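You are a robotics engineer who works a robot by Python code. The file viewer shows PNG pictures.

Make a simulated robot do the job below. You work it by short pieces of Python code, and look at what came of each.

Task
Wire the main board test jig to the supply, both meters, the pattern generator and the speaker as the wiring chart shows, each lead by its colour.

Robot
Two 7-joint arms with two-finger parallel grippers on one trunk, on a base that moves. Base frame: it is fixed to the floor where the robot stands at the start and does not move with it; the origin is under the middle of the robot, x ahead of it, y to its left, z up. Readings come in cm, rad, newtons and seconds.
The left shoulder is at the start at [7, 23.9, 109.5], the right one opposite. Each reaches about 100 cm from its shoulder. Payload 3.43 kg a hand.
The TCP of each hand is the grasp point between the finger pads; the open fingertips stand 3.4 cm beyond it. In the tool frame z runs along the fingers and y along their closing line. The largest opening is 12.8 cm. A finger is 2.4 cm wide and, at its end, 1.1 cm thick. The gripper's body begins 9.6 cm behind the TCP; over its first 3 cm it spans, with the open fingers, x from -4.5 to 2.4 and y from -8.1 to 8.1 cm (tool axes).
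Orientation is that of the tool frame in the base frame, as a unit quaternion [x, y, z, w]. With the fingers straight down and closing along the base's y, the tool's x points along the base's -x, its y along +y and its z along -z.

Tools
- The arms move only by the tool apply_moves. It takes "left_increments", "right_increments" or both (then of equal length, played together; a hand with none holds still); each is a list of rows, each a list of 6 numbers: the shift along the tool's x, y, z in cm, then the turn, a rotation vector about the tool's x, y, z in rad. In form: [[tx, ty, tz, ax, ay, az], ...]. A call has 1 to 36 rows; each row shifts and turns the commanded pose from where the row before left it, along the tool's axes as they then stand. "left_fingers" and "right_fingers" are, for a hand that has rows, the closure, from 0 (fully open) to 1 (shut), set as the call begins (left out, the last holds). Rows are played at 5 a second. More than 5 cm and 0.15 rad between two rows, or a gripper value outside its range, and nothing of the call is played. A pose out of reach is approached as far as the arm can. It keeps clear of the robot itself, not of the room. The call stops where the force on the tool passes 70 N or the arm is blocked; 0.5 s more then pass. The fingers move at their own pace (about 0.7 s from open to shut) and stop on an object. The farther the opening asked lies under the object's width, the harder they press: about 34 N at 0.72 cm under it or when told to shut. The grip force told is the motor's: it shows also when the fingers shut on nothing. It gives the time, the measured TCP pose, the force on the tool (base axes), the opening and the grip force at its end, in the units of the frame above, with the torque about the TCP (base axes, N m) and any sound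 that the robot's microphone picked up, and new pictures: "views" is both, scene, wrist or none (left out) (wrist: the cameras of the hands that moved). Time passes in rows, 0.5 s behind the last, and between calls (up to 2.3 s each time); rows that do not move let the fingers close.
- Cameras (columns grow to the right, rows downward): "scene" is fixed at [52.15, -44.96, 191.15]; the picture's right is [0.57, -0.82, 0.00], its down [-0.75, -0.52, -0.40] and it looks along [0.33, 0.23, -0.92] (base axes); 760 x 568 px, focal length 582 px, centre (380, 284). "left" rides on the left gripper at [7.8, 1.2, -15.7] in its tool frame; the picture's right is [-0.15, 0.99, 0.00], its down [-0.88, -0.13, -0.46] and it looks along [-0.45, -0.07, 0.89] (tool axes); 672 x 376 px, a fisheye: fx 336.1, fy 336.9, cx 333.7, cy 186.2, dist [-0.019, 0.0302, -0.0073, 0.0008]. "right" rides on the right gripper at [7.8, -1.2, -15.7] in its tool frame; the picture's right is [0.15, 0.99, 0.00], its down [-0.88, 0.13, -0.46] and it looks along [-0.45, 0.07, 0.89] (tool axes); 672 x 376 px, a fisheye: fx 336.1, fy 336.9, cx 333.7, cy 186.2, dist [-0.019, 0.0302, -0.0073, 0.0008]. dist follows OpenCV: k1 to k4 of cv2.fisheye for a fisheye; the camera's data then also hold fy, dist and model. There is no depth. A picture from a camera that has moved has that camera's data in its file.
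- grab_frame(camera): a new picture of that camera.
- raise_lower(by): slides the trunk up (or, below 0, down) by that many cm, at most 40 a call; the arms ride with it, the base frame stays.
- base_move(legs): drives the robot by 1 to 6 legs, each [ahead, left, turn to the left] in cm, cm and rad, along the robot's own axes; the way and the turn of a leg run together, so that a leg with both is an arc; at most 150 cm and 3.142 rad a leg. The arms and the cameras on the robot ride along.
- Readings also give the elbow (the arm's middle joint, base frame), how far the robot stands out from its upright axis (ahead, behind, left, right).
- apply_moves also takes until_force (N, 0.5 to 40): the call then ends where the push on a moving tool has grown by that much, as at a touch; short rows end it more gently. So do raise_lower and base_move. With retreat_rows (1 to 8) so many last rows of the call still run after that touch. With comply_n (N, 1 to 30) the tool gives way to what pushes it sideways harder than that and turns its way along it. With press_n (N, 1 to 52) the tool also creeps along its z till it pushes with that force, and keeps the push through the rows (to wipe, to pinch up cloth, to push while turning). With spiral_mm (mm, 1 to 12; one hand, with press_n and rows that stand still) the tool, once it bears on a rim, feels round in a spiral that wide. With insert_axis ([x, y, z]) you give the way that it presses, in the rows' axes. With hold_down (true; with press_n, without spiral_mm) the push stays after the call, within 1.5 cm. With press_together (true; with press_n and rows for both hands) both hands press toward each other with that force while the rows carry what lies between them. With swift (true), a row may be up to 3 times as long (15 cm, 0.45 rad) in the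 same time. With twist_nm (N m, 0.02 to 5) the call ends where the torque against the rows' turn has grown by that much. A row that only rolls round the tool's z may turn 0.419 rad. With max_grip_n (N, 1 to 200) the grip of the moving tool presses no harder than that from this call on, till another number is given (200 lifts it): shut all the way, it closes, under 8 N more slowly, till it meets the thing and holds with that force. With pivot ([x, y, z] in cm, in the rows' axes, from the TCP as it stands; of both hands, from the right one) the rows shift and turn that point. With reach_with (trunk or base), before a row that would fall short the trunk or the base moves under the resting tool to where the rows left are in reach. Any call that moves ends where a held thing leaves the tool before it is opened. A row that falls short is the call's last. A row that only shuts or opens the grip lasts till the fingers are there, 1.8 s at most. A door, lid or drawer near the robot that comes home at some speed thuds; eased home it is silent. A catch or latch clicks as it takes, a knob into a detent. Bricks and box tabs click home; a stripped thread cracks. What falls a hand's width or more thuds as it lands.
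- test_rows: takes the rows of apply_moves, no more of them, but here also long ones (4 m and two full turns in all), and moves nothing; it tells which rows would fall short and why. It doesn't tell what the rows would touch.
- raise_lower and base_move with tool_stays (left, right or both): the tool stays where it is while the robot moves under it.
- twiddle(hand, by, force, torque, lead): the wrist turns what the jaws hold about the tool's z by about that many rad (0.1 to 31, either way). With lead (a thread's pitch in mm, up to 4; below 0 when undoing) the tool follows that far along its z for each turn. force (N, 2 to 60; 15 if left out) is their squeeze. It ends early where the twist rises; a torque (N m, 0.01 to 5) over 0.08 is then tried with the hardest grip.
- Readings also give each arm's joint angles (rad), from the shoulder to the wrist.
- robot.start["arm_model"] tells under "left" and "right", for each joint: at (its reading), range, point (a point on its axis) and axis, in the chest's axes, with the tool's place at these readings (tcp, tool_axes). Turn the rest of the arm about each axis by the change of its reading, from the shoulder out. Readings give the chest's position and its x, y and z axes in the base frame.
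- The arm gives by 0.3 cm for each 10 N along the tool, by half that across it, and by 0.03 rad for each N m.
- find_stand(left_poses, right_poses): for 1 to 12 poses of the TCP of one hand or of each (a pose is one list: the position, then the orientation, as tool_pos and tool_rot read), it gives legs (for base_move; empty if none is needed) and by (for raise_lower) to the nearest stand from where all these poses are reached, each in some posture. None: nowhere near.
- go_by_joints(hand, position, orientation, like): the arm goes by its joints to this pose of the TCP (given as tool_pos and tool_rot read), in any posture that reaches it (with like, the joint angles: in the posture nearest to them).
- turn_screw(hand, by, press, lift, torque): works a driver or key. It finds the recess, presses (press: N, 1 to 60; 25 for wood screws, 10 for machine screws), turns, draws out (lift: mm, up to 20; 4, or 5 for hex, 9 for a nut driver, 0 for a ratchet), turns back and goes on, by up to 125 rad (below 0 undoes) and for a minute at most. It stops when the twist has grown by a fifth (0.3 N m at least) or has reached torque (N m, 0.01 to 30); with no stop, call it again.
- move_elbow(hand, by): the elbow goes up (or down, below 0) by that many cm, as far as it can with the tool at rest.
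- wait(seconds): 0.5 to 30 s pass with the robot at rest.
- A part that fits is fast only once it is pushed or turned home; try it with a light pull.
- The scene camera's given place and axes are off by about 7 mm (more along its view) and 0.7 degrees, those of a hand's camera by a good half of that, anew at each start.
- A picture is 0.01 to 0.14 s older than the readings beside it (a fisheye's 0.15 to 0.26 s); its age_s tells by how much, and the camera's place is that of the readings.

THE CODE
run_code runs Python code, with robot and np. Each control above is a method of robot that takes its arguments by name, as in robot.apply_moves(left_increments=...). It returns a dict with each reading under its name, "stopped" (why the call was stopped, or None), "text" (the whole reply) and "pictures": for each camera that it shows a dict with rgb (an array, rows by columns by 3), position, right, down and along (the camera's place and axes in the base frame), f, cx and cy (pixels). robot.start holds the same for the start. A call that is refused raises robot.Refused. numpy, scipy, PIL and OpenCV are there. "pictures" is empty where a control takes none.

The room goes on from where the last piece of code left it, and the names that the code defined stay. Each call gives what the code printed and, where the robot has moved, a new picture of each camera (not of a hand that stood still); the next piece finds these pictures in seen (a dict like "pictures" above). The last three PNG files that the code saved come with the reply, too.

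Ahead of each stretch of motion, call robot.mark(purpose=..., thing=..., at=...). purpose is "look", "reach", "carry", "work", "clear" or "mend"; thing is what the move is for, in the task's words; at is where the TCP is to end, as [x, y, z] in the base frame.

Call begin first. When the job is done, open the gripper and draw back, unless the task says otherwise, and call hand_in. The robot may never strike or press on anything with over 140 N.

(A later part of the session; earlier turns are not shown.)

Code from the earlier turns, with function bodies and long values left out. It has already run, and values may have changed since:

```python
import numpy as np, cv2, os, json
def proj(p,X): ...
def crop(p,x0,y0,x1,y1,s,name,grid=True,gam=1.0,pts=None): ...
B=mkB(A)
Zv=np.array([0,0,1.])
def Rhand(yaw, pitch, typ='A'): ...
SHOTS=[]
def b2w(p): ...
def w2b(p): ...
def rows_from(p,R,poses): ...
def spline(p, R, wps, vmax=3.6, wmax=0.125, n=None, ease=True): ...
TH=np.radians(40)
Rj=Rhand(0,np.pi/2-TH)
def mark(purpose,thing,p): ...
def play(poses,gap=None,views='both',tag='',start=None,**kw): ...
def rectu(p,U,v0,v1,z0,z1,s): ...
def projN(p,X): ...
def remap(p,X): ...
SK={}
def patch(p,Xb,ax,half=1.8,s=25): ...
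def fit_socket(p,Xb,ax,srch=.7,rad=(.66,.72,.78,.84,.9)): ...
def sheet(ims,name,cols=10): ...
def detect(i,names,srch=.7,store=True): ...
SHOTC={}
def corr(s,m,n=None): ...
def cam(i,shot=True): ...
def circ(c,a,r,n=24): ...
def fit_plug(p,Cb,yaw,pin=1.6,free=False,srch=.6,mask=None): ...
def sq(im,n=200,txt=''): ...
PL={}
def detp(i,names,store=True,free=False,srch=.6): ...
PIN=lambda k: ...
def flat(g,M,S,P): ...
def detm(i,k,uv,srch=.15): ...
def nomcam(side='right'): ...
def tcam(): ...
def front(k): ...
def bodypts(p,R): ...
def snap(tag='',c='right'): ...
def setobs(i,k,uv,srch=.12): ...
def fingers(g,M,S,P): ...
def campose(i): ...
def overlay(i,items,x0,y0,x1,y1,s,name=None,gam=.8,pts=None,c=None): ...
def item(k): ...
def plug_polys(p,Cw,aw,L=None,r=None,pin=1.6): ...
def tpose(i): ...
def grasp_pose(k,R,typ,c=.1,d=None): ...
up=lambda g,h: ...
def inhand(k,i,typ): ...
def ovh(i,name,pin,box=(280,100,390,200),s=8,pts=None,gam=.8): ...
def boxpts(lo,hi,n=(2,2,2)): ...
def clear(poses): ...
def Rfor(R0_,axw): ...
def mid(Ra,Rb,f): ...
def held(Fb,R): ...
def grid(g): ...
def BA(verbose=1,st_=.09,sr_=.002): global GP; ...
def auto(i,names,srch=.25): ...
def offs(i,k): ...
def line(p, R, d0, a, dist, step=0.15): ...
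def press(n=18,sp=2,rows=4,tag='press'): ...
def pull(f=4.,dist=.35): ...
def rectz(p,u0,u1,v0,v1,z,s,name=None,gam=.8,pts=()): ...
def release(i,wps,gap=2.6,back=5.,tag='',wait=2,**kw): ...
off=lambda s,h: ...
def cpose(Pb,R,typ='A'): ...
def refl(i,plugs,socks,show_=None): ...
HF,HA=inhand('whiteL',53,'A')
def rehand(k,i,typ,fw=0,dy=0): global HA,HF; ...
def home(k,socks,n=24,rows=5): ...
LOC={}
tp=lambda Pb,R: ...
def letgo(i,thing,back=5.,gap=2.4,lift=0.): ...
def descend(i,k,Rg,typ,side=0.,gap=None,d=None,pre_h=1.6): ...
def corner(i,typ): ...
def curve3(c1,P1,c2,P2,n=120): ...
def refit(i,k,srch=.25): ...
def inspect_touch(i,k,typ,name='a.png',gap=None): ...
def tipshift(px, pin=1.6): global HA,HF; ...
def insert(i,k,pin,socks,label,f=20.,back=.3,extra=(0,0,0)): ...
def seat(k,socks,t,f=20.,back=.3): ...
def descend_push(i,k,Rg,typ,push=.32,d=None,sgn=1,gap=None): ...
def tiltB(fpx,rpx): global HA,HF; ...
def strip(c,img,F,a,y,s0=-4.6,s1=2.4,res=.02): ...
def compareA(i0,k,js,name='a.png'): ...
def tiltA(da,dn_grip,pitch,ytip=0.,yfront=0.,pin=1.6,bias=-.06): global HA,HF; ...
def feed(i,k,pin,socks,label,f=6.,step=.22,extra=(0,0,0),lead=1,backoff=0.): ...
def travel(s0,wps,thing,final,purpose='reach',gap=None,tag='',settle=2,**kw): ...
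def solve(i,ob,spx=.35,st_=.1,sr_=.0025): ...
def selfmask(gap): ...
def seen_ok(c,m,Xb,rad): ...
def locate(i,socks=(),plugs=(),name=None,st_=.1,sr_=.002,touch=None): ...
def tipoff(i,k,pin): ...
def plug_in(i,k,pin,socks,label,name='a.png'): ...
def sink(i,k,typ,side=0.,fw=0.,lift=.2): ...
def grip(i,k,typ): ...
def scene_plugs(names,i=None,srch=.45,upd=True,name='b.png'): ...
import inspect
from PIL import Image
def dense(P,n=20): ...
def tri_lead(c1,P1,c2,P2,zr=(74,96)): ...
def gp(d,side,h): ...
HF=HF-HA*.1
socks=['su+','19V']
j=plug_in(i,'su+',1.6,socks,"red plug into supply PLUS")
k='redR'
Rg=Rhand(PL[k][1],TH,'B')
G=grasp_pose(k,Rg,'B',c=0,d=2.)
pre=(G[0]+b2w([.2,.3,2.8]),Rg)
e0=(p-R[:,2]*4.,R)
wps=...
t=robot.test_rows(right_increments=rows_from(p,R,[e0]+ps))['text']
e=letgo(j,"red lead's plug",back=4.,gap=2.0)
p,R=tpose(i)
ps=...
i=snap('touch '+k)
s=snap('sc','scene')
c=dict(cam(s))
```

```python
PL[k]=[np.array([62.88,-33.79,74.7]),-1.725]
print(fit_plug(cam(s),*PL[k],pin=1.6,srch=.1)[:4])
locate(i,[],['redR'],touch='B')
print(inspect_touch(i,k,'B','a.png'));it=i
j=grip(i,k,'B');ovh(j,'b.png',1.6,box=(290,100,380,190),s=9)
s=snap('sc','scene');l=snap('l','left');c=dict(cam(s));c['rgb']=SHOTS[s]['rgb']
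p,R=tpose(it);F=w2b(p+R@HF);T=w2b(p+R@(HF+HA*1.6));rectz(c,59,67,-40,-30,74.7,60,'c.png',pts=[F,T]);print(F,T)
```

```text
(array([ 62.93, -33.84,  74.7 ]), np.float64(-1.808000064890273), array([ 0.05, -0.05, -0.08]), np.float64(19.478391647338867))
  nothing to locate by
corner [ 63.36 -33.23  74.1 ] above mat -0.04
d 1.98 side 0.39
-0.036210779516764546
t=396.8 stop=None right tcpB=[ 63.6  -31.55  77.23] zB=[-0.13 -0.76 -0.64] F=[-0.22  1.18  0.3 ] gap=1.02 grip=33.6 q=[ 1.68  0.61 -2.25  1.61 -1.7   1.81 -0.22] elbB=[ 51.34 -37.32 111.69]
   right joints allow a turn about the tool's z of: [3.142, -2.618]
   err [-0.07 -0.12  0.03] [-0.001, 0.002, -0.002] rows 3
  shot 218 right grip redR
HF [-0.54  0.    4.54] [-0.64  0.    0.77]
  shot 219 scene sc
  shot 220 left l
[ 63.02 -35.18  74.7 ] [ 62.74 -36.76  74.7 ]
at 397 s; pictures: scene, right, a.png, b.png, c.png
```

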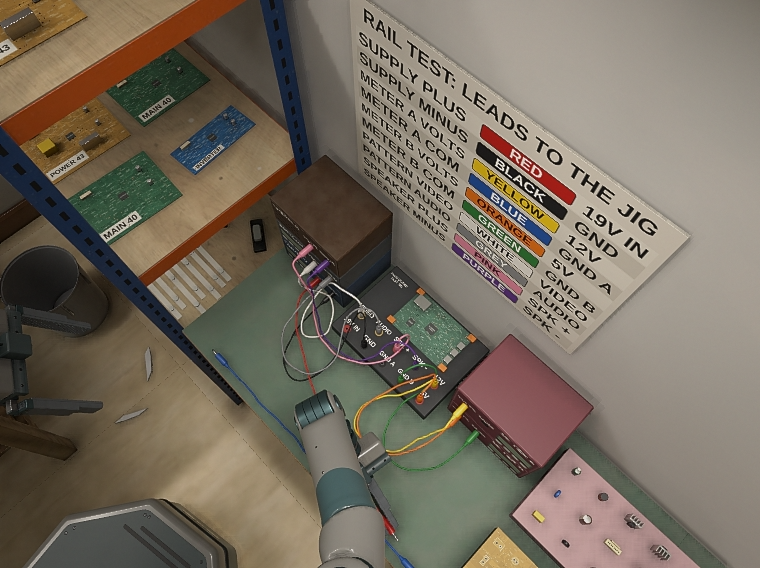

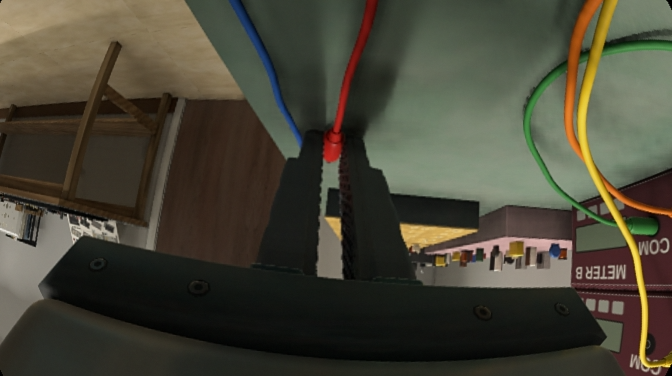

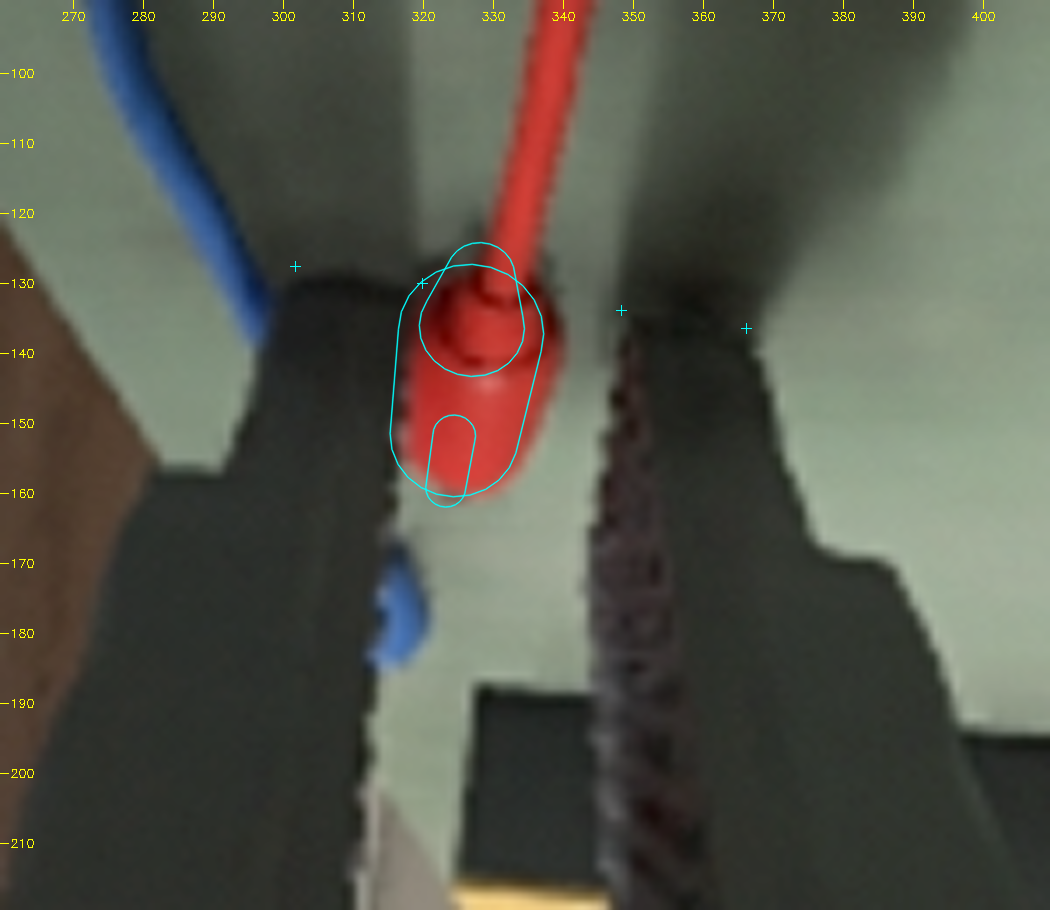

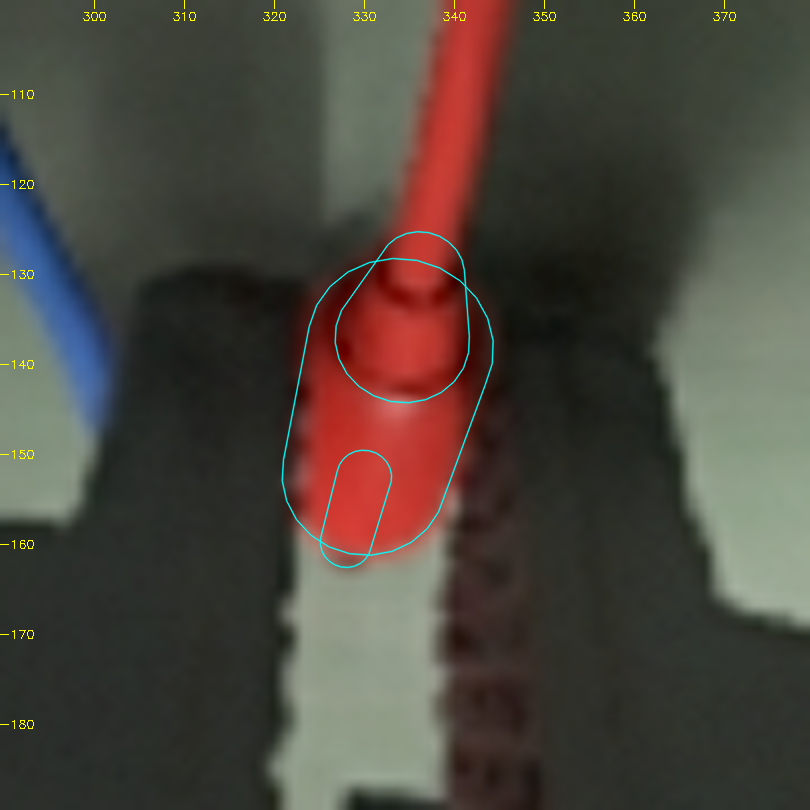

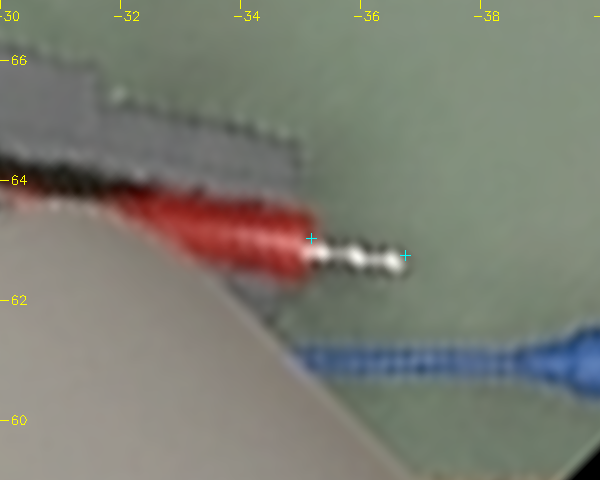

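```python
tiltB(.7,-.3)
crop(SHOTS[210],420,20,672,300,4,'a.png',gam=.7)
crop(SHOTS[220],290,150,430,290,7,'b.png',gam=.7)
crop(SHOTS[219],260,260,420,420,6,'c.png',gam=.7);pass
```

```text
HF [-0.57  0.    4.51] [-0.66  0.    0.75]
at 397 s; pictures: a.png, b.png, c.png
```

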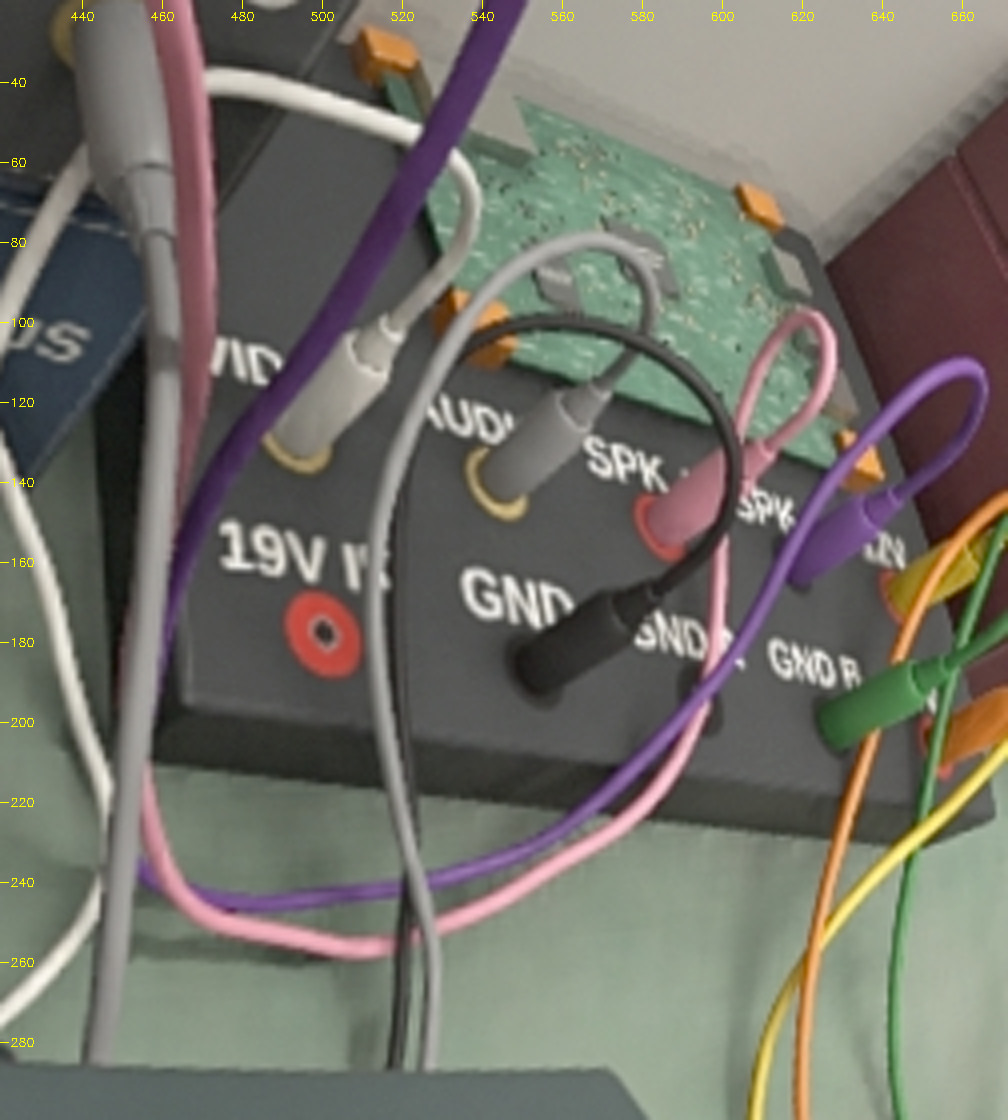

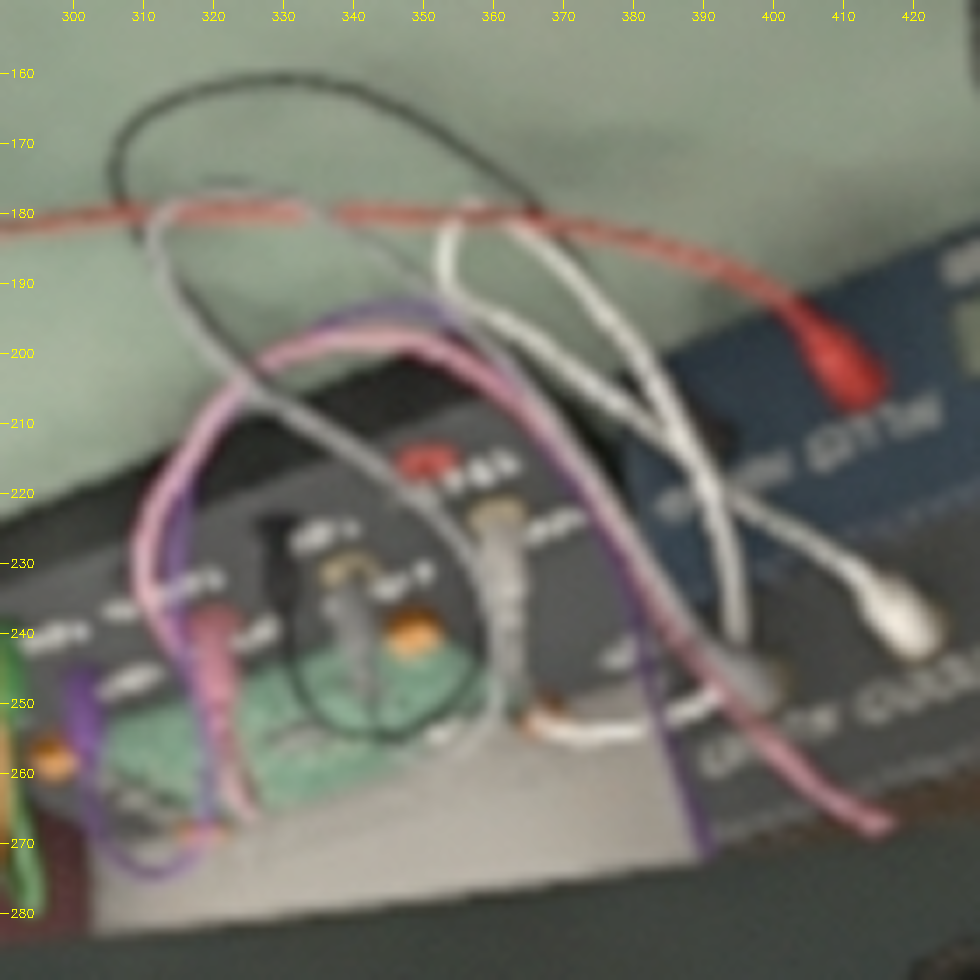

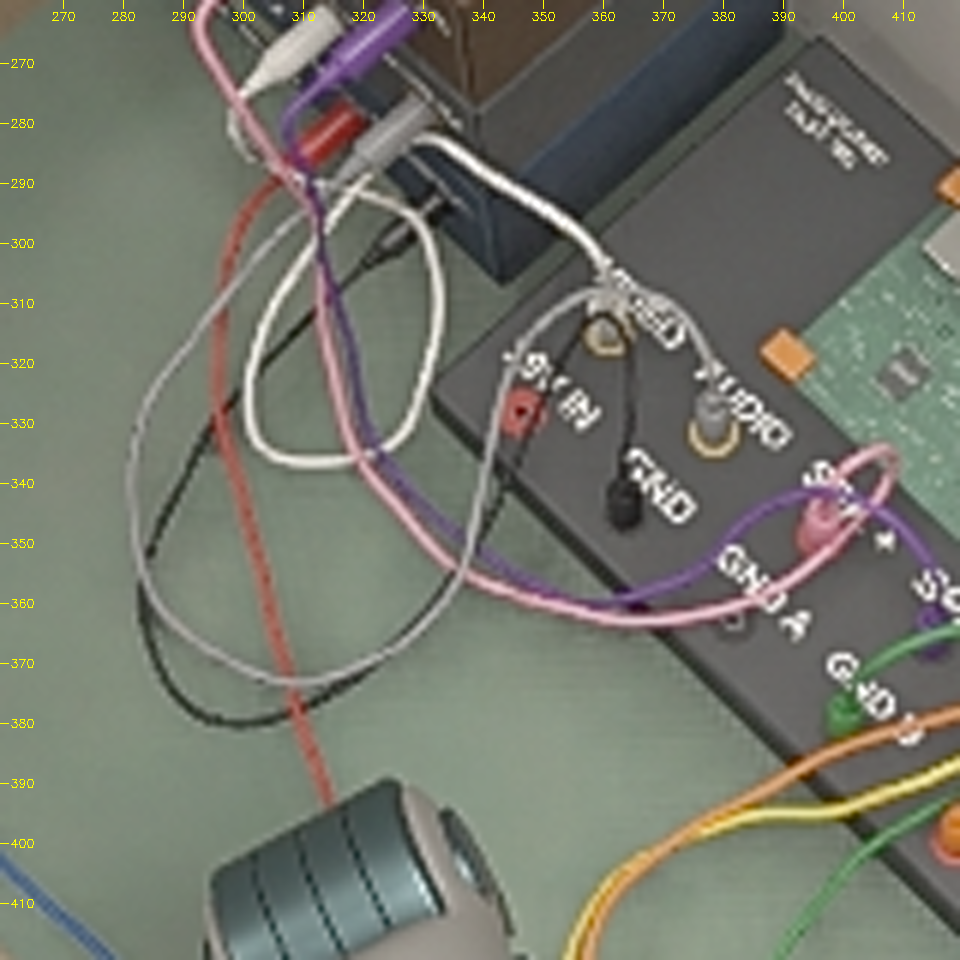

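```python
cs,cl,cr=cam(219),cam(220),cam(210)
G_r=[(583,95),(578,83),(566,79),(550,85),(535,100),(520,127),(514,155),(514,185),(519,220),(527,250),(527,285)]
G_s=[(378,321),(373,312),(366,308),(358,308),(351,312),(345,320),(342,332),(339,348),(334,360),(323,369),(310,373)]
print('grey r-s');print(tri_lead(cr,G_r,cs,G_s))
G_l=[(343,255),(352,258),(359,253),(361,243),(358,231),(350,221),(338,213),(326,205),(316,194),(311,184),(315,179)]
print('grey l-r');print(tri_lead(cl,G_l,cr,G_r))
K_r=[(590,162),(603,140),(597,118),(580,104),(560,100),(540,104),(525,120),(518,145),(517,175),(521,215),(520,260),(518,285)]
K_s=[(364,338),(365,325),(364,314),(361,311),(356,315),(350,326),(344,340),(339,352),(330,365),(315,375)]
print('black r-s');print(tri_lead(cr,K_r,cs,K_s))
print('pink');print(tri_lead(cr,[(462,20),(470,60),(470,110),(462,160),(455,200),(458,230),(470,248),(505,257),(540,246),(580,221),(595,195),(599,160)],cs,[(293,264),(300,277),(311,292),(313,305),(314,320),(319,336),(328,348),(340,357),(355,362),(370,363),(385,360),(398,352)]))
```

```text
grey r-s
[[88.2 -5.7 83.1  0.2]
 [88.4 -4.6 83.8  0.2]
 [87.5 -2.5 84.4  0.2]
 [87.9 -2.3 83.2  0.1]
 [89.4 -3.7 79.9  0.1]
 [85.5 -0.5 81.   0.1]
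 [84.1 -0.5 79.8  0.1]
 [82.7 -1.2 78.4  0.3]
 [80.8 -2.4 77.   0.2]
 [78.9 -3.4 76.4  0.2]
 [76.5 -3.9 75.6  0.3]]
grey l-r
[[92.7 -9.1 80.3  0.2]
 [88.2 -4.5 84.   0.7]
 [88.  -2.6 83.5  0.2]
 [87.  -1.4 82.   0.3]
 [85.3 -0.9 80.1  0.2]
 [84.2 -1.8 77.9  0.2]
 [76.1  0.2 80.7  0.2]
 [79.1 -4.1 75.7  0.5]
 [76.7 -4.7 74.1  4.4]
 [73.5 -3.5 74.1 46.1]
 [72.8 -2.  74.  63.1]]
black r-s
[[82.3 -3.6 83.5  0.4]
 [84.5 -6.  83.3  0.2]
 [84.2 -3.2 85.2  0.1]
 [85.4 -2.7 84.7  0.1]
 [86.5 -2.4 83.5  0.1]
 [87.5 -2.4 81.6  0.1]
 [87.6 -2.6 79.4  0.1]
 [87.  -3.4 77.   0.2]
 [83.7 -2.  78.   0.1]
 [81.3 -2.8 76.9  0.2]
 [78.4 -3.5 75.3  0.1]
 [76.7 -3.8 74.6  0.4]]
pink
[[ 81.9   8.3  89.9   0.1]
 [ 81.9   7.3  88.4   0.4]
 [ 81.9   6.1  85.8   0.3]
 [ 81.2   5.2  83.    0.2]
 [ 80.3   4.5  80.5   0.3]
 [ 79.4   3.1  78.    0.1]
 [ 78.7   1.5  76.7   0.1]
 [ 78.3  -1.4  76.4   0.1]
 [ 77.9  -0.6  81.1   0.2]
 [ 81.3  -9.   77.    0.2]
 [ 83.5 -11.   77.6   0.2]
 [ 86.8 -12.3  78.    0.2]]
at 397 s; pictures: none, as the robot has not moved
```

```python
p,R=tpose(it);Rj_=Rfor(Rj,-Zv);S=SK['19V'][0]
wps=[(p+Zv*3+b2w([.3,.5,0]),R),held([65.,-26.,83.],mid(R,Rj_,.3)),held([69.5,-11.,86.5],mid(R,Rj_,.75)),held([78.5,-2.8,86.],Rj_),held([83.,-1.5,83.8],Rj_),held(S+[0,-.25,4.6],Rj_)]
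i=travel((p,R),wps,"red lead's plug to jig 19V IN",held(S+[0,0,2.],Rj_)[0],'carry',tag='pre 19V')
socks=['19V','GNDA','AC']
locate(i,socks,name='c.png');offs(i,'19V');ovh(i,'a.png',1.6,box=(260,100,410,240),s=7,pts=[proj(cam(i),b2w(S))])
s=snap('sc','scene');l=snap('l','left');crop(SHOTS[l],290,150,430,290,7,'b.png',gam=.7);pass
```

```text
clear {} 21
t=401.5 stop=None right tcpB=[81.04 -1.39 85.18] zB=[ 0.66 -0.   -0.75] F=[ 0.26  0.25 -0.8 ] gap=1.02 grip=33.8 q=[ 1.64  0.49 -1.85  1.61 -2.27  1.2   1.54] elbB=[ 53.32 -31.97 111.2 ]
   right joints allow a turn about the tool's z of: [2.094, -4.887]
   err [-0.23  0.01 -0.27] [-0.002, 0.0, -0.0] rows 23
  shot 221 right pre 19V
  nothing to locate by
front [83.64 -1.42 81.42] axis [0.002, -0.003, -1.0] dist along 4.33 lateral need [ 0.18  0.28 -0.  ]
  shot 222 scene sc
  shot 223 left l
at 402 s; pictures: scene, right, c.png, a.png, b.png
```

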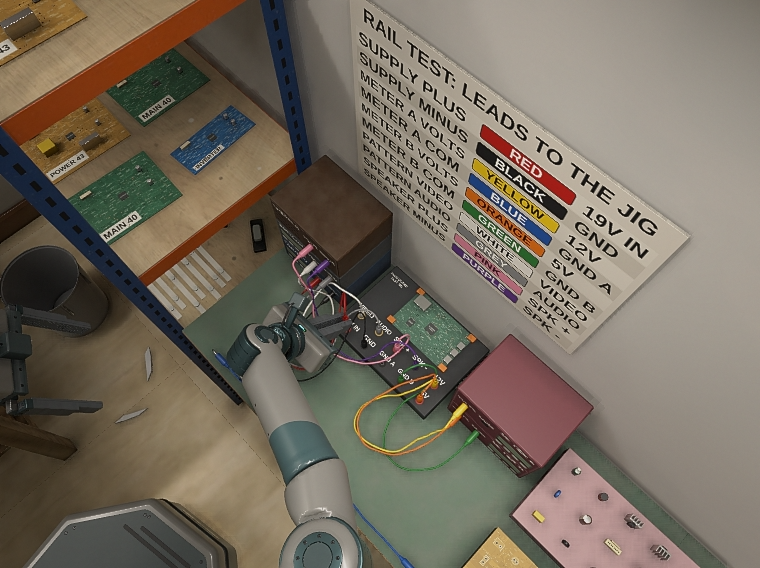

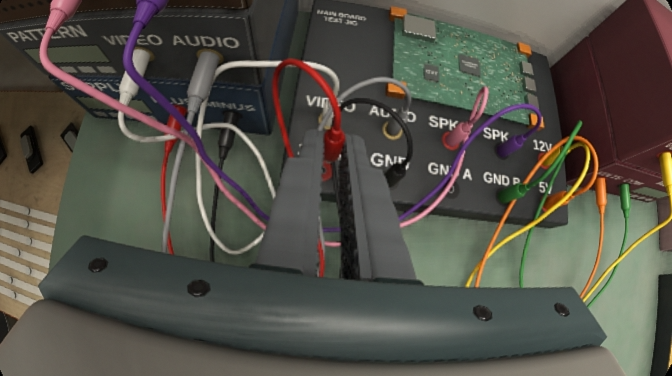

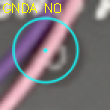

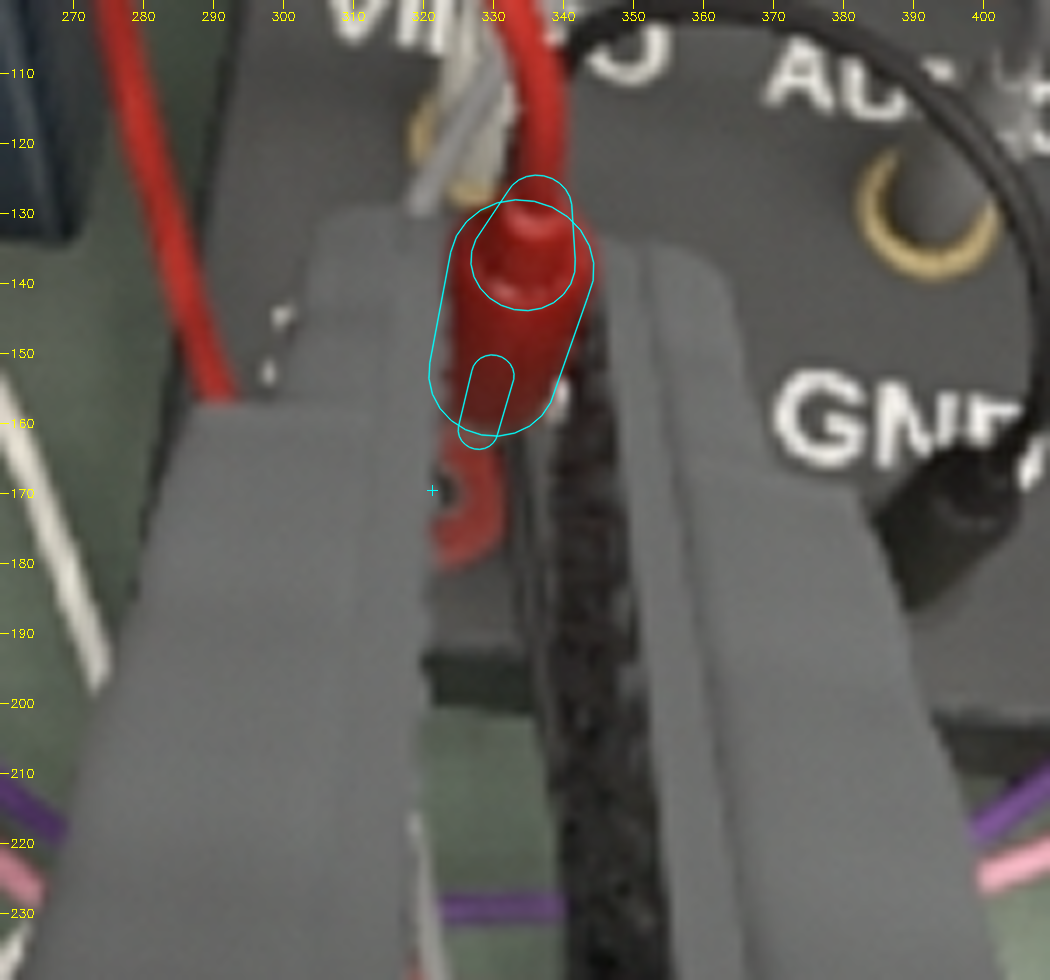

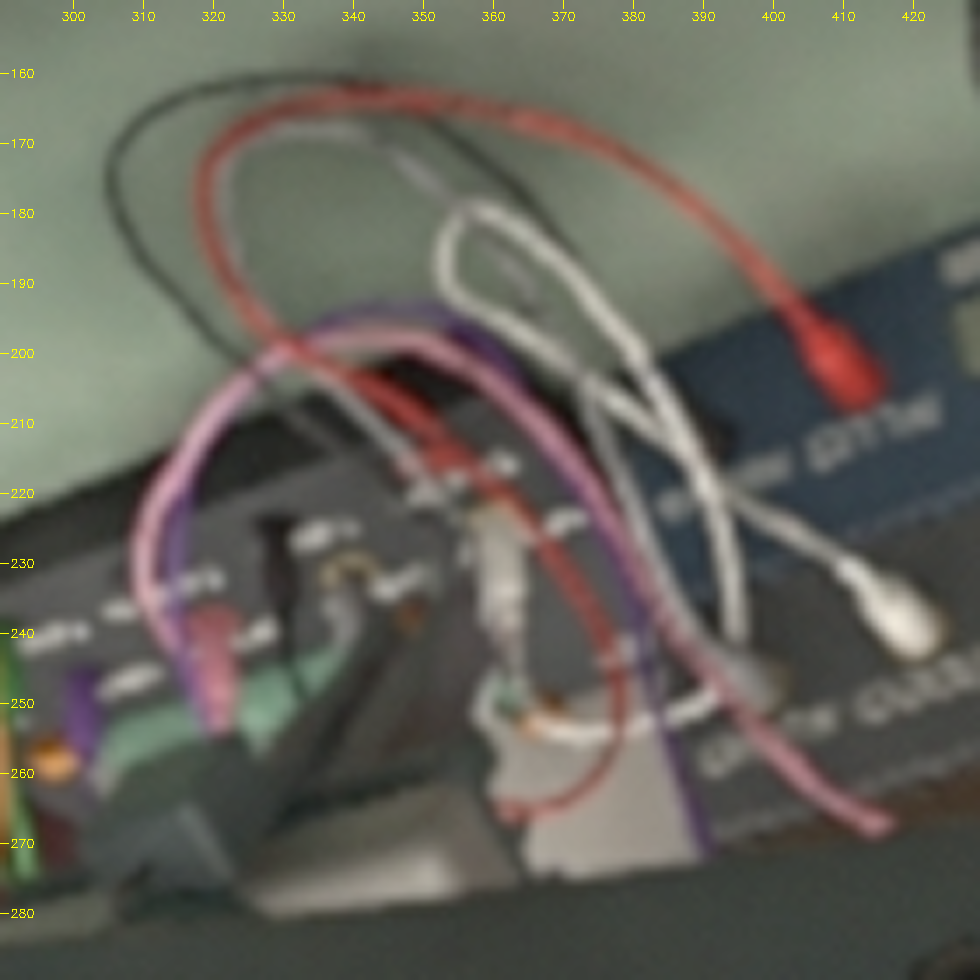

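```python
cand=[(q,SHOTS[q]['tag'],len(LOC[q])) for q in LOC if len(LOC[q])>=7];print(cand)
def shot(q):
    c=dict(cam(q));c['rgb']=SHOTS[q]['rgb'];return c
ims=[rectz(shot(q),81,101,-26,3,77.08,18) for q in [c[0] for c in cand[:5]]+[i]]
while len(ims)<6:ims.append(ims[-1])
Image.fromarray(np.vstack([np.hstack(ims[:2]),np.hstack(ims[2:4]),np.hstack(ims[4:6])])).save('a.png')
```

```text
[(77, 'pre purpleL', 8), (78, 'touch purpleL', 7), (82, 'at sp-', 8), (94, 'at 12V', 7), (105, 'at AV', 8), (106, 'at AV', 7), (122, 'at GNDB', 8), (123, 'aim GNDB', 8), (124, 'in GNDB', 8)]
at 402 s; pictures: a.png
```

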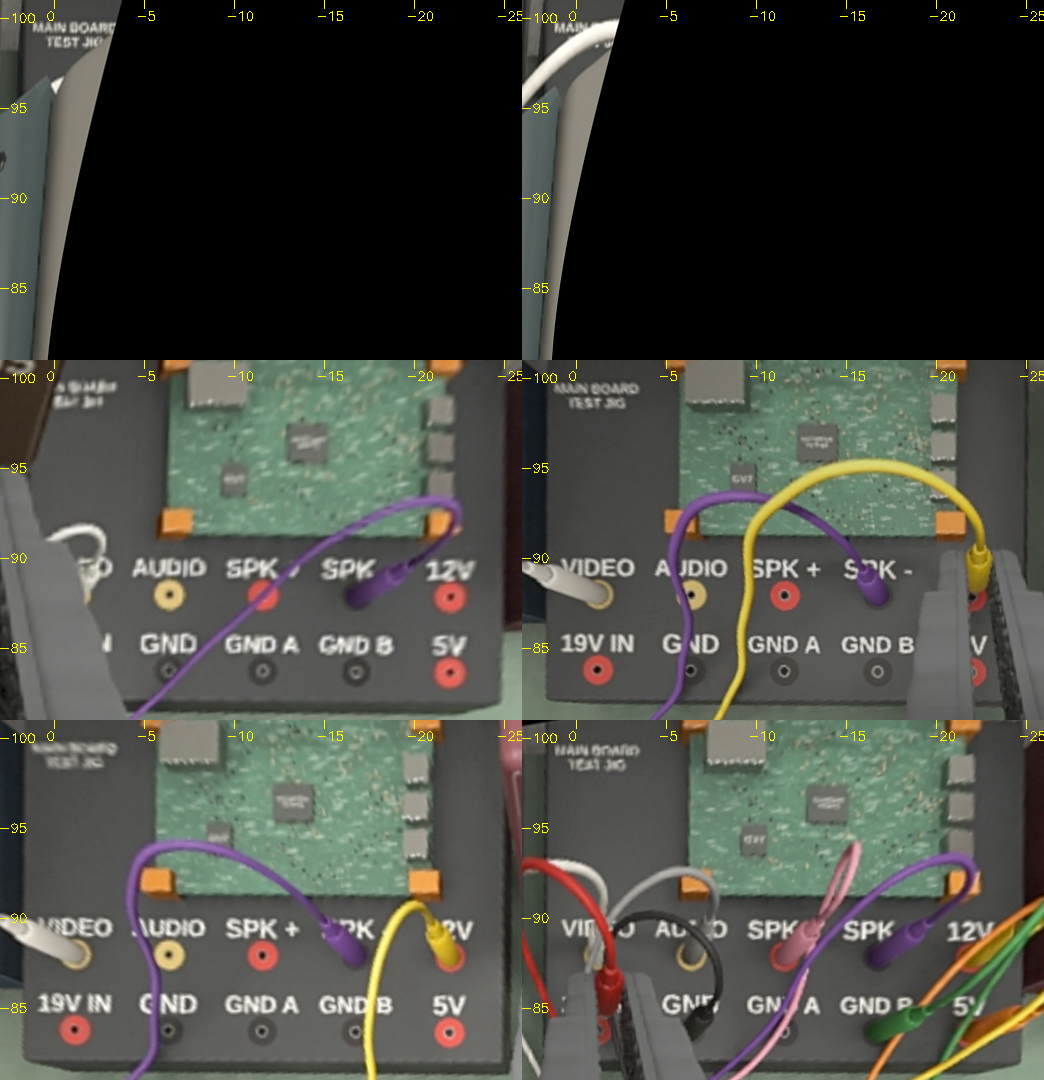

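```python
JS=30.;JU=(83.,101.);JV=(-25.,2.)
def jrect(c):
    us=np.arange(JU[1],JU[0],-1/JS);vs=np.arange(JV[1],JV[0],-1/JS);V,U=np.meshgrid(vs,us)
    X=np.stack([U,V,np.full_like(U,77.08)],-1)@B.T;a=remap(c,X).astype(np.float32)
    return a
refs=[q for q in LOC if sum(o[0] in SK and SK[o[0]][1]==2 for o in LOC[q])>=4 and abs(w2b(SHOTS[q]['along'])[1])<.25 if SHOTS[q]['cam']=='right'];print(refs)
def selfm(q):
    c=shot(q);m=selfmask(1.1);c['rgb']=np.dstack([(np.asarray(m)>0).astype(np.uint8)*255]*3);return jrect(c)[...,0]
m0=selfmask(1.1);print(m0.shape,m0.dtype,m0[10,10],m0[370,330])
```

```text
[71, 72, 73, 82, 83, 84, 85, 94, 95, 96, 105, 106, 107, 108, 109, 113, 114, 115, 116, 122, 123, 124, 125, 141, 143, 144]
(376, 672) uint8 0 1
at 402 s; pictures: none, as the robot has not moved
```

```python
st=[]
for q in refs:
    if q in(82,83,84,85,141,143,144):continue
    a=jrect(shot(q));mm=selfm(q)>10;g=a.min(2);g=g/np.median(g[(~mm)&(g>5)]);g[mm|(a.max(2)<3)]=np.nan;st.append(g)
JT=np.nanmedian(np.array(st),0);JT=np.nan_to_num(JT,nan=1.).astype(np.float32)
Image.fromarray(np.clip(JT*80,0,255).astype(np.uint8)).save('a.png')
MK=[(85.2,v) for v in(0.2,-2.4,-5.6,-7.2,-10.3,-12.2,-15.6,-17.4,-22.)]+[(89.4,v) for v in(0,-2.3,-5.1,-7.4,-10.4,-15.7,-22.)]+[(99.3,.2),(99.3,-2.3),(98.4,-1.2)]
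def marks(i,hw=.85,hh=.7,sr=.45,thr=.86):
    c=shot(i);a=jrect(c);g=a.min(2);mm=selfm(i)>10;out=[]
    for u,v in MK:
        y=int((JU[1]-u)*JS);x=int((JV[1]-v)*JS);h=int(hh*JS);w=int(hw*JS);r=int(sr*JS)
        if min(y-h-r,x-w-r)<0 or mm[y-h:y+h,x-w:x+w].any() or (a[y-h-r:y+h+r,x-w-r:x+w+r].max(2)<3).any():continue
        N=cv2.matchTemplate(g[y-h-r:y+h+r,x-w-r:x+w+r],JT[y-h:y+h,x-w:x+w],cv2.TM_CCOEFF_NORMED);yy,xx=np.unravel_index(N.argmax(),N.shape)
        if N.max()<thr or not(0<yy<2*r and 0<xx<2*r):continue
        f=lambda a,b,c:(a-c)/(2*(a-2*b+c));dy=yy-r+f(*N[yy-1:yy+2,xx]);dx=xx-r+f(*N[yy,xx-1:xx+2])
        out.append((f'm{u},{v}',np.array([u,v,77.08]),proj(c,b2w([u-dy/JS,v-dx/JS,77.08])),.35))
    return out
src=inspect.getsource(locate).replace("    if name and ims:","    if USEM:ob+=marks(i)\n    if name and ims:");USEM=True
locate0=locate;exec(src)
for q in(159,169,188,i):
    old=SHOTC[q].copy() if q in SHOTC else None;locate(q,[]);print(q,old)
offs(i,'19V');ovh(i,'b.png',1.6,box=(290,120,380,210),s=9,pts=[proj(cam(i),b2w(S))]);pass
```

```text
loc 159 6 rms 0.08 [ 0.08  0.03 -0.14] {}
159 [ 0.07 -0.01 -0.19 -0.    0.    0.  ]
  loc 169 6 rms 0.08 [ 0.04 -0.   -0.01] {}
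169 [ 0.04 -0.03  0.    0.    0.   -0.  ]
  loc 188 5 rms 0.07 [-0.05 -0.03 -0.1 ] {}
188 [-0.07 -0.05 -0.03  0.   -0.    0.  ]
  loc 221 7 rms 0.09 [-0.02 -0.01 -0.12] {}
221 [0. 0. 0. 0. 0. 0.]
front [83.63 -1.39 81.54] axis [0.002, -0.003, -1.0] dist along 4.46 lateral need [ 0.18  0.25 -0.  ]
at 402 s; pictures: a.png, b.png
```

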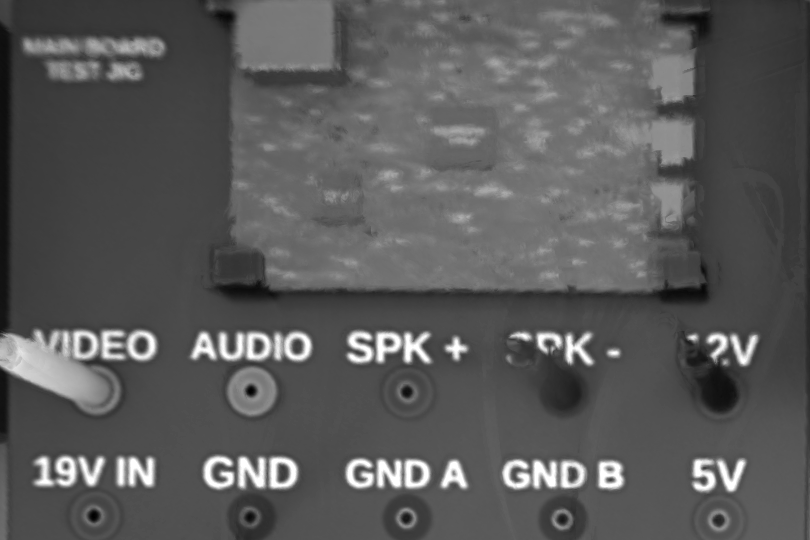

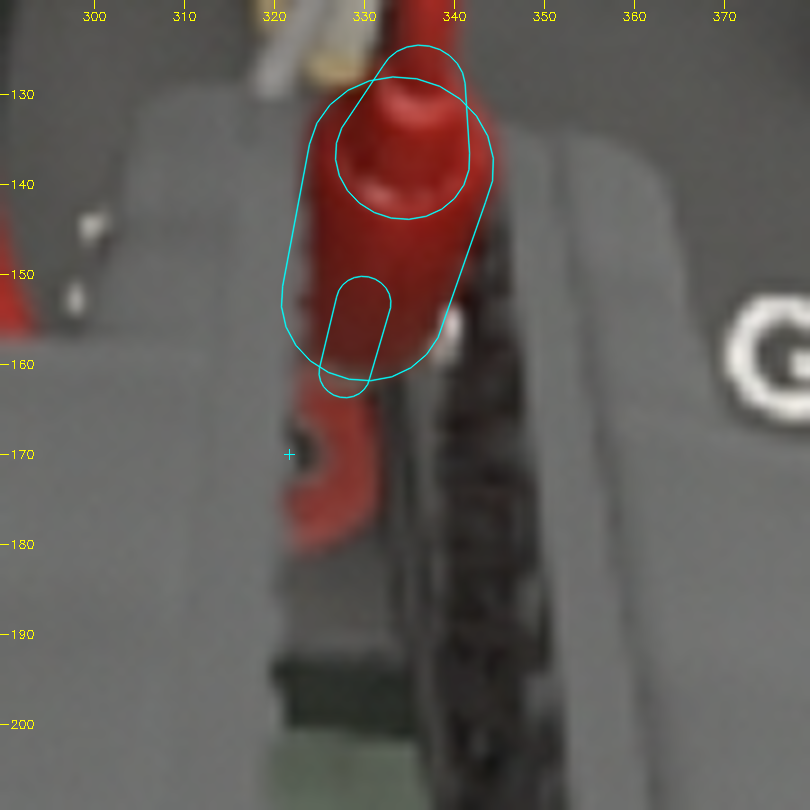

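```python
d,t,a=tipoff(i,'19V',1.6);p,R=tpose(i);print(d,t)
mark('work',"red plug into jig 19V IN",held(S,R)[0])
ps=[(p+b2w([d[0]*f,d[1]*g,-(t-.55)*h]),R) for f,g,h in[(.4,0,.3),(.8,.1,.65),(.85,.4,.9),(.85,.85,1),(.85,.85,1)]]
r=play(ps,start=(p,R),views='none');i=snap('aim 19V');locate(i,['19V']);offs(i,'19V')
ovh(i,'a.png',1.6,box=(260,100,410,240),s=7,pts=[proj(cam(i),b2w(S))])
l=snap('l','left');crop(SHOTS[l],310,180,400,260,11,'b.png',gam=.7);pass
```

```text
[0.19 0.24 0.  ] 2.856558348592827
t=402.7 stop=None right tcpB=[81.31 -1.   82.97] zB=[ 0.66 -0.   -0.75] F=[ 0.67  0.23 -0.4 ] gap=1.02 grip=33.7 q=[ 1.61  0.48 -1.86  1.59 -2.3   1.19  1.55] elbB=[ 52.94 -31.51 109.96]
   right joints allow a turn about the tool's z of: [2.094, -4.887]
   err [ 0.08  0.17 -0.02] [-0.0, 0.002, 0.001] rows 5
  shot 224 right aim 19V
  loc 224 6 rms 0.05 [ 0.12 -0.02 -0.04] {}
front [83.75 -1.18 79.28] axis [0.003, -0.005, -1.0] dist along 2.19 lateral need [ 0.06  0.04 -0.  ]
  shot 225 left l
at 403 s; pictures: scene, right, a.png, b.png
```

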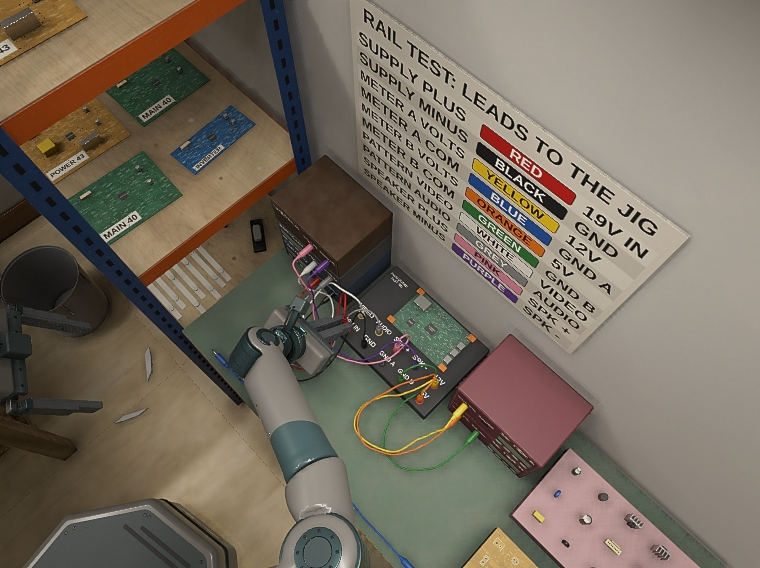

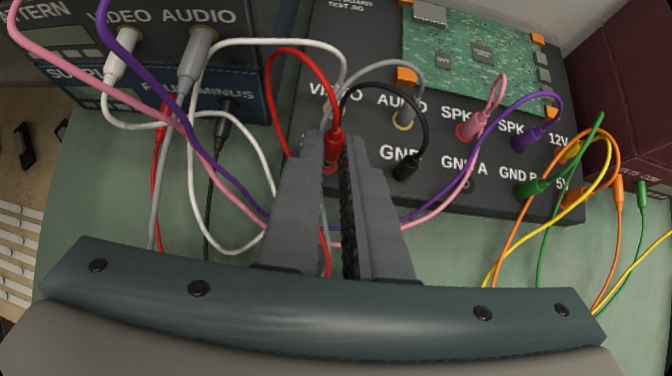

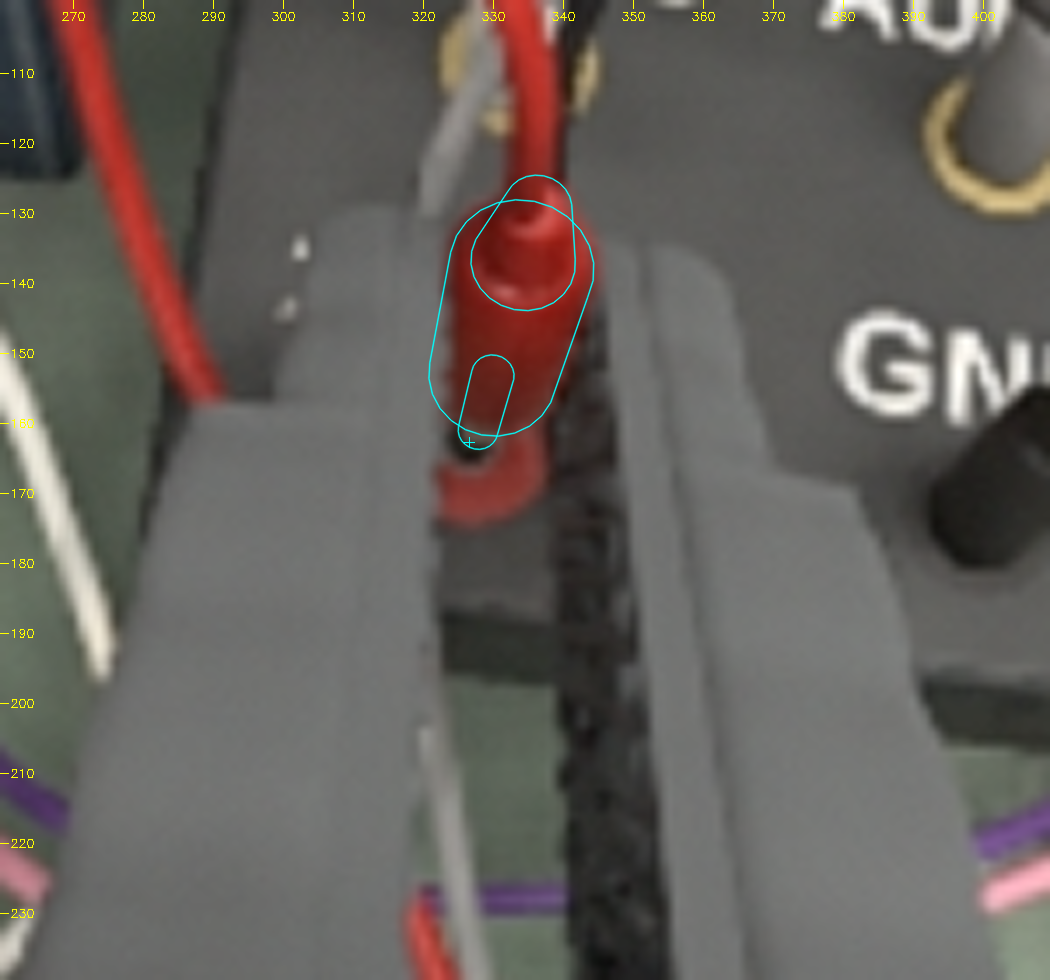

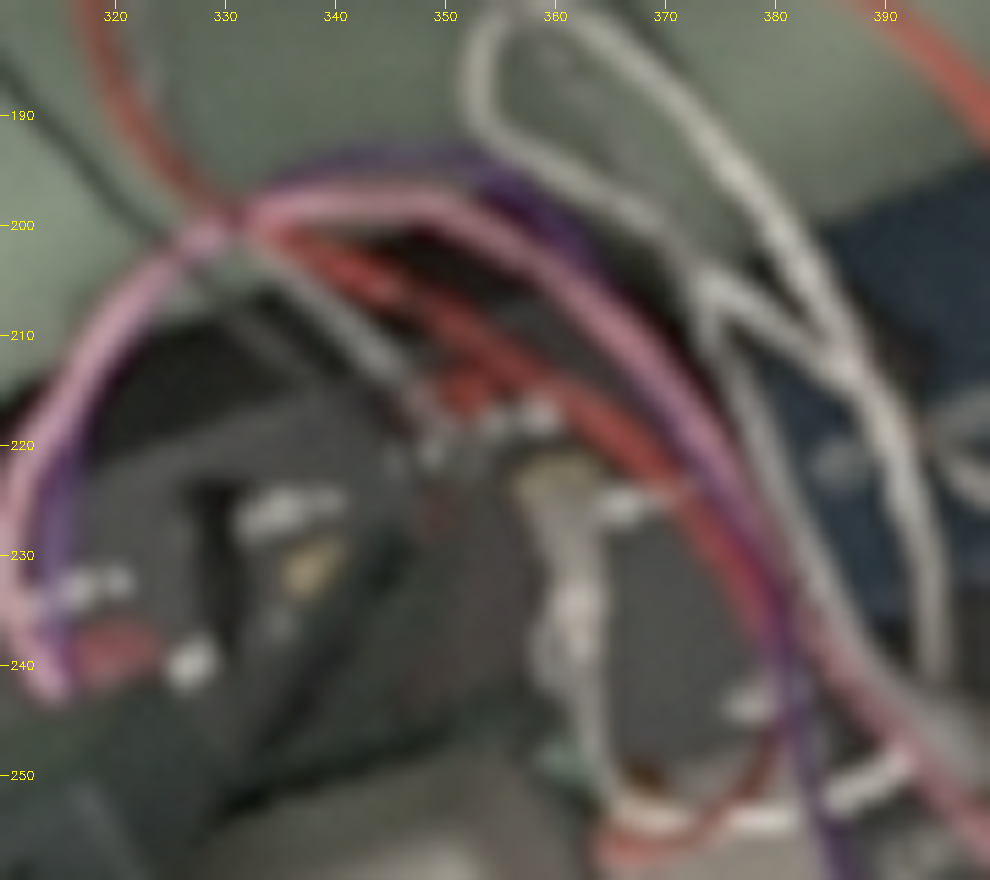

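```python
socks=['19V']
j=plug_in(i,'19V',1.6,socks,"red plug into jig 19V IN")
```

```text
tip gap 0.59 side [0.06 0.04 0.  ]
tip gap 0.59 side [0.04 0.03 0.  ]
t=405.2 stop=None right tcpB=[81.38 -1.19 81.24] zB=[ 0.67 -0.01 -0.75] F=[0.06 0.22 6.1 ] gap=1.02 grip=34.4 q=[ 1.58  0.47 -1.88  1.58 -2.34  1.17  1.57] elbB=[ 53.31 -31.18 108.82]
   right joints allow a turn about the tool's z of: [2.094, -4.887]
   err [ 0.14 -0.05  0.33] [-0.0, -0.004, -0.004] rows 10
  shot 226 right in 19V
  loc 226 6 rms 0.06 [ 0.06 -0.07  0.03] {}
front [83.82 -1.12 77.55] axis [0.009, -0.006, -1.0] dist along 0.47 lateral need [-0.   -0.03  0.  ]
t=408.1 stop=None right tcpB=[81.43 -1.17 80.62] zB=[ 0.66  0.   -0.75] F=[ 2.19 -0.3   0.  ] gap=1.02 grip=34.3 q=[ 1.57  0.47 -1.86  1.58 -2.34  1.16  1.56] elbB=[ 53.05 -31.19 108.34]
   right joints allow a turn about the tool's z of: [2.094, -4.887] | a touch in row 9; it went on from row 14 | heard: snap
  shot 227 right home 19V
  loc 227 6 rms 0.09 [-0.03  0.02 -0.06] {}
front [83.83 -1.13 77.  ] axis [0.001, 0.002, -1.0] dist along -0.08 lateral need [-0.01 -0.01 -0.  ]
SEATED
at 408 s; pictures: scene, right, a.png
```

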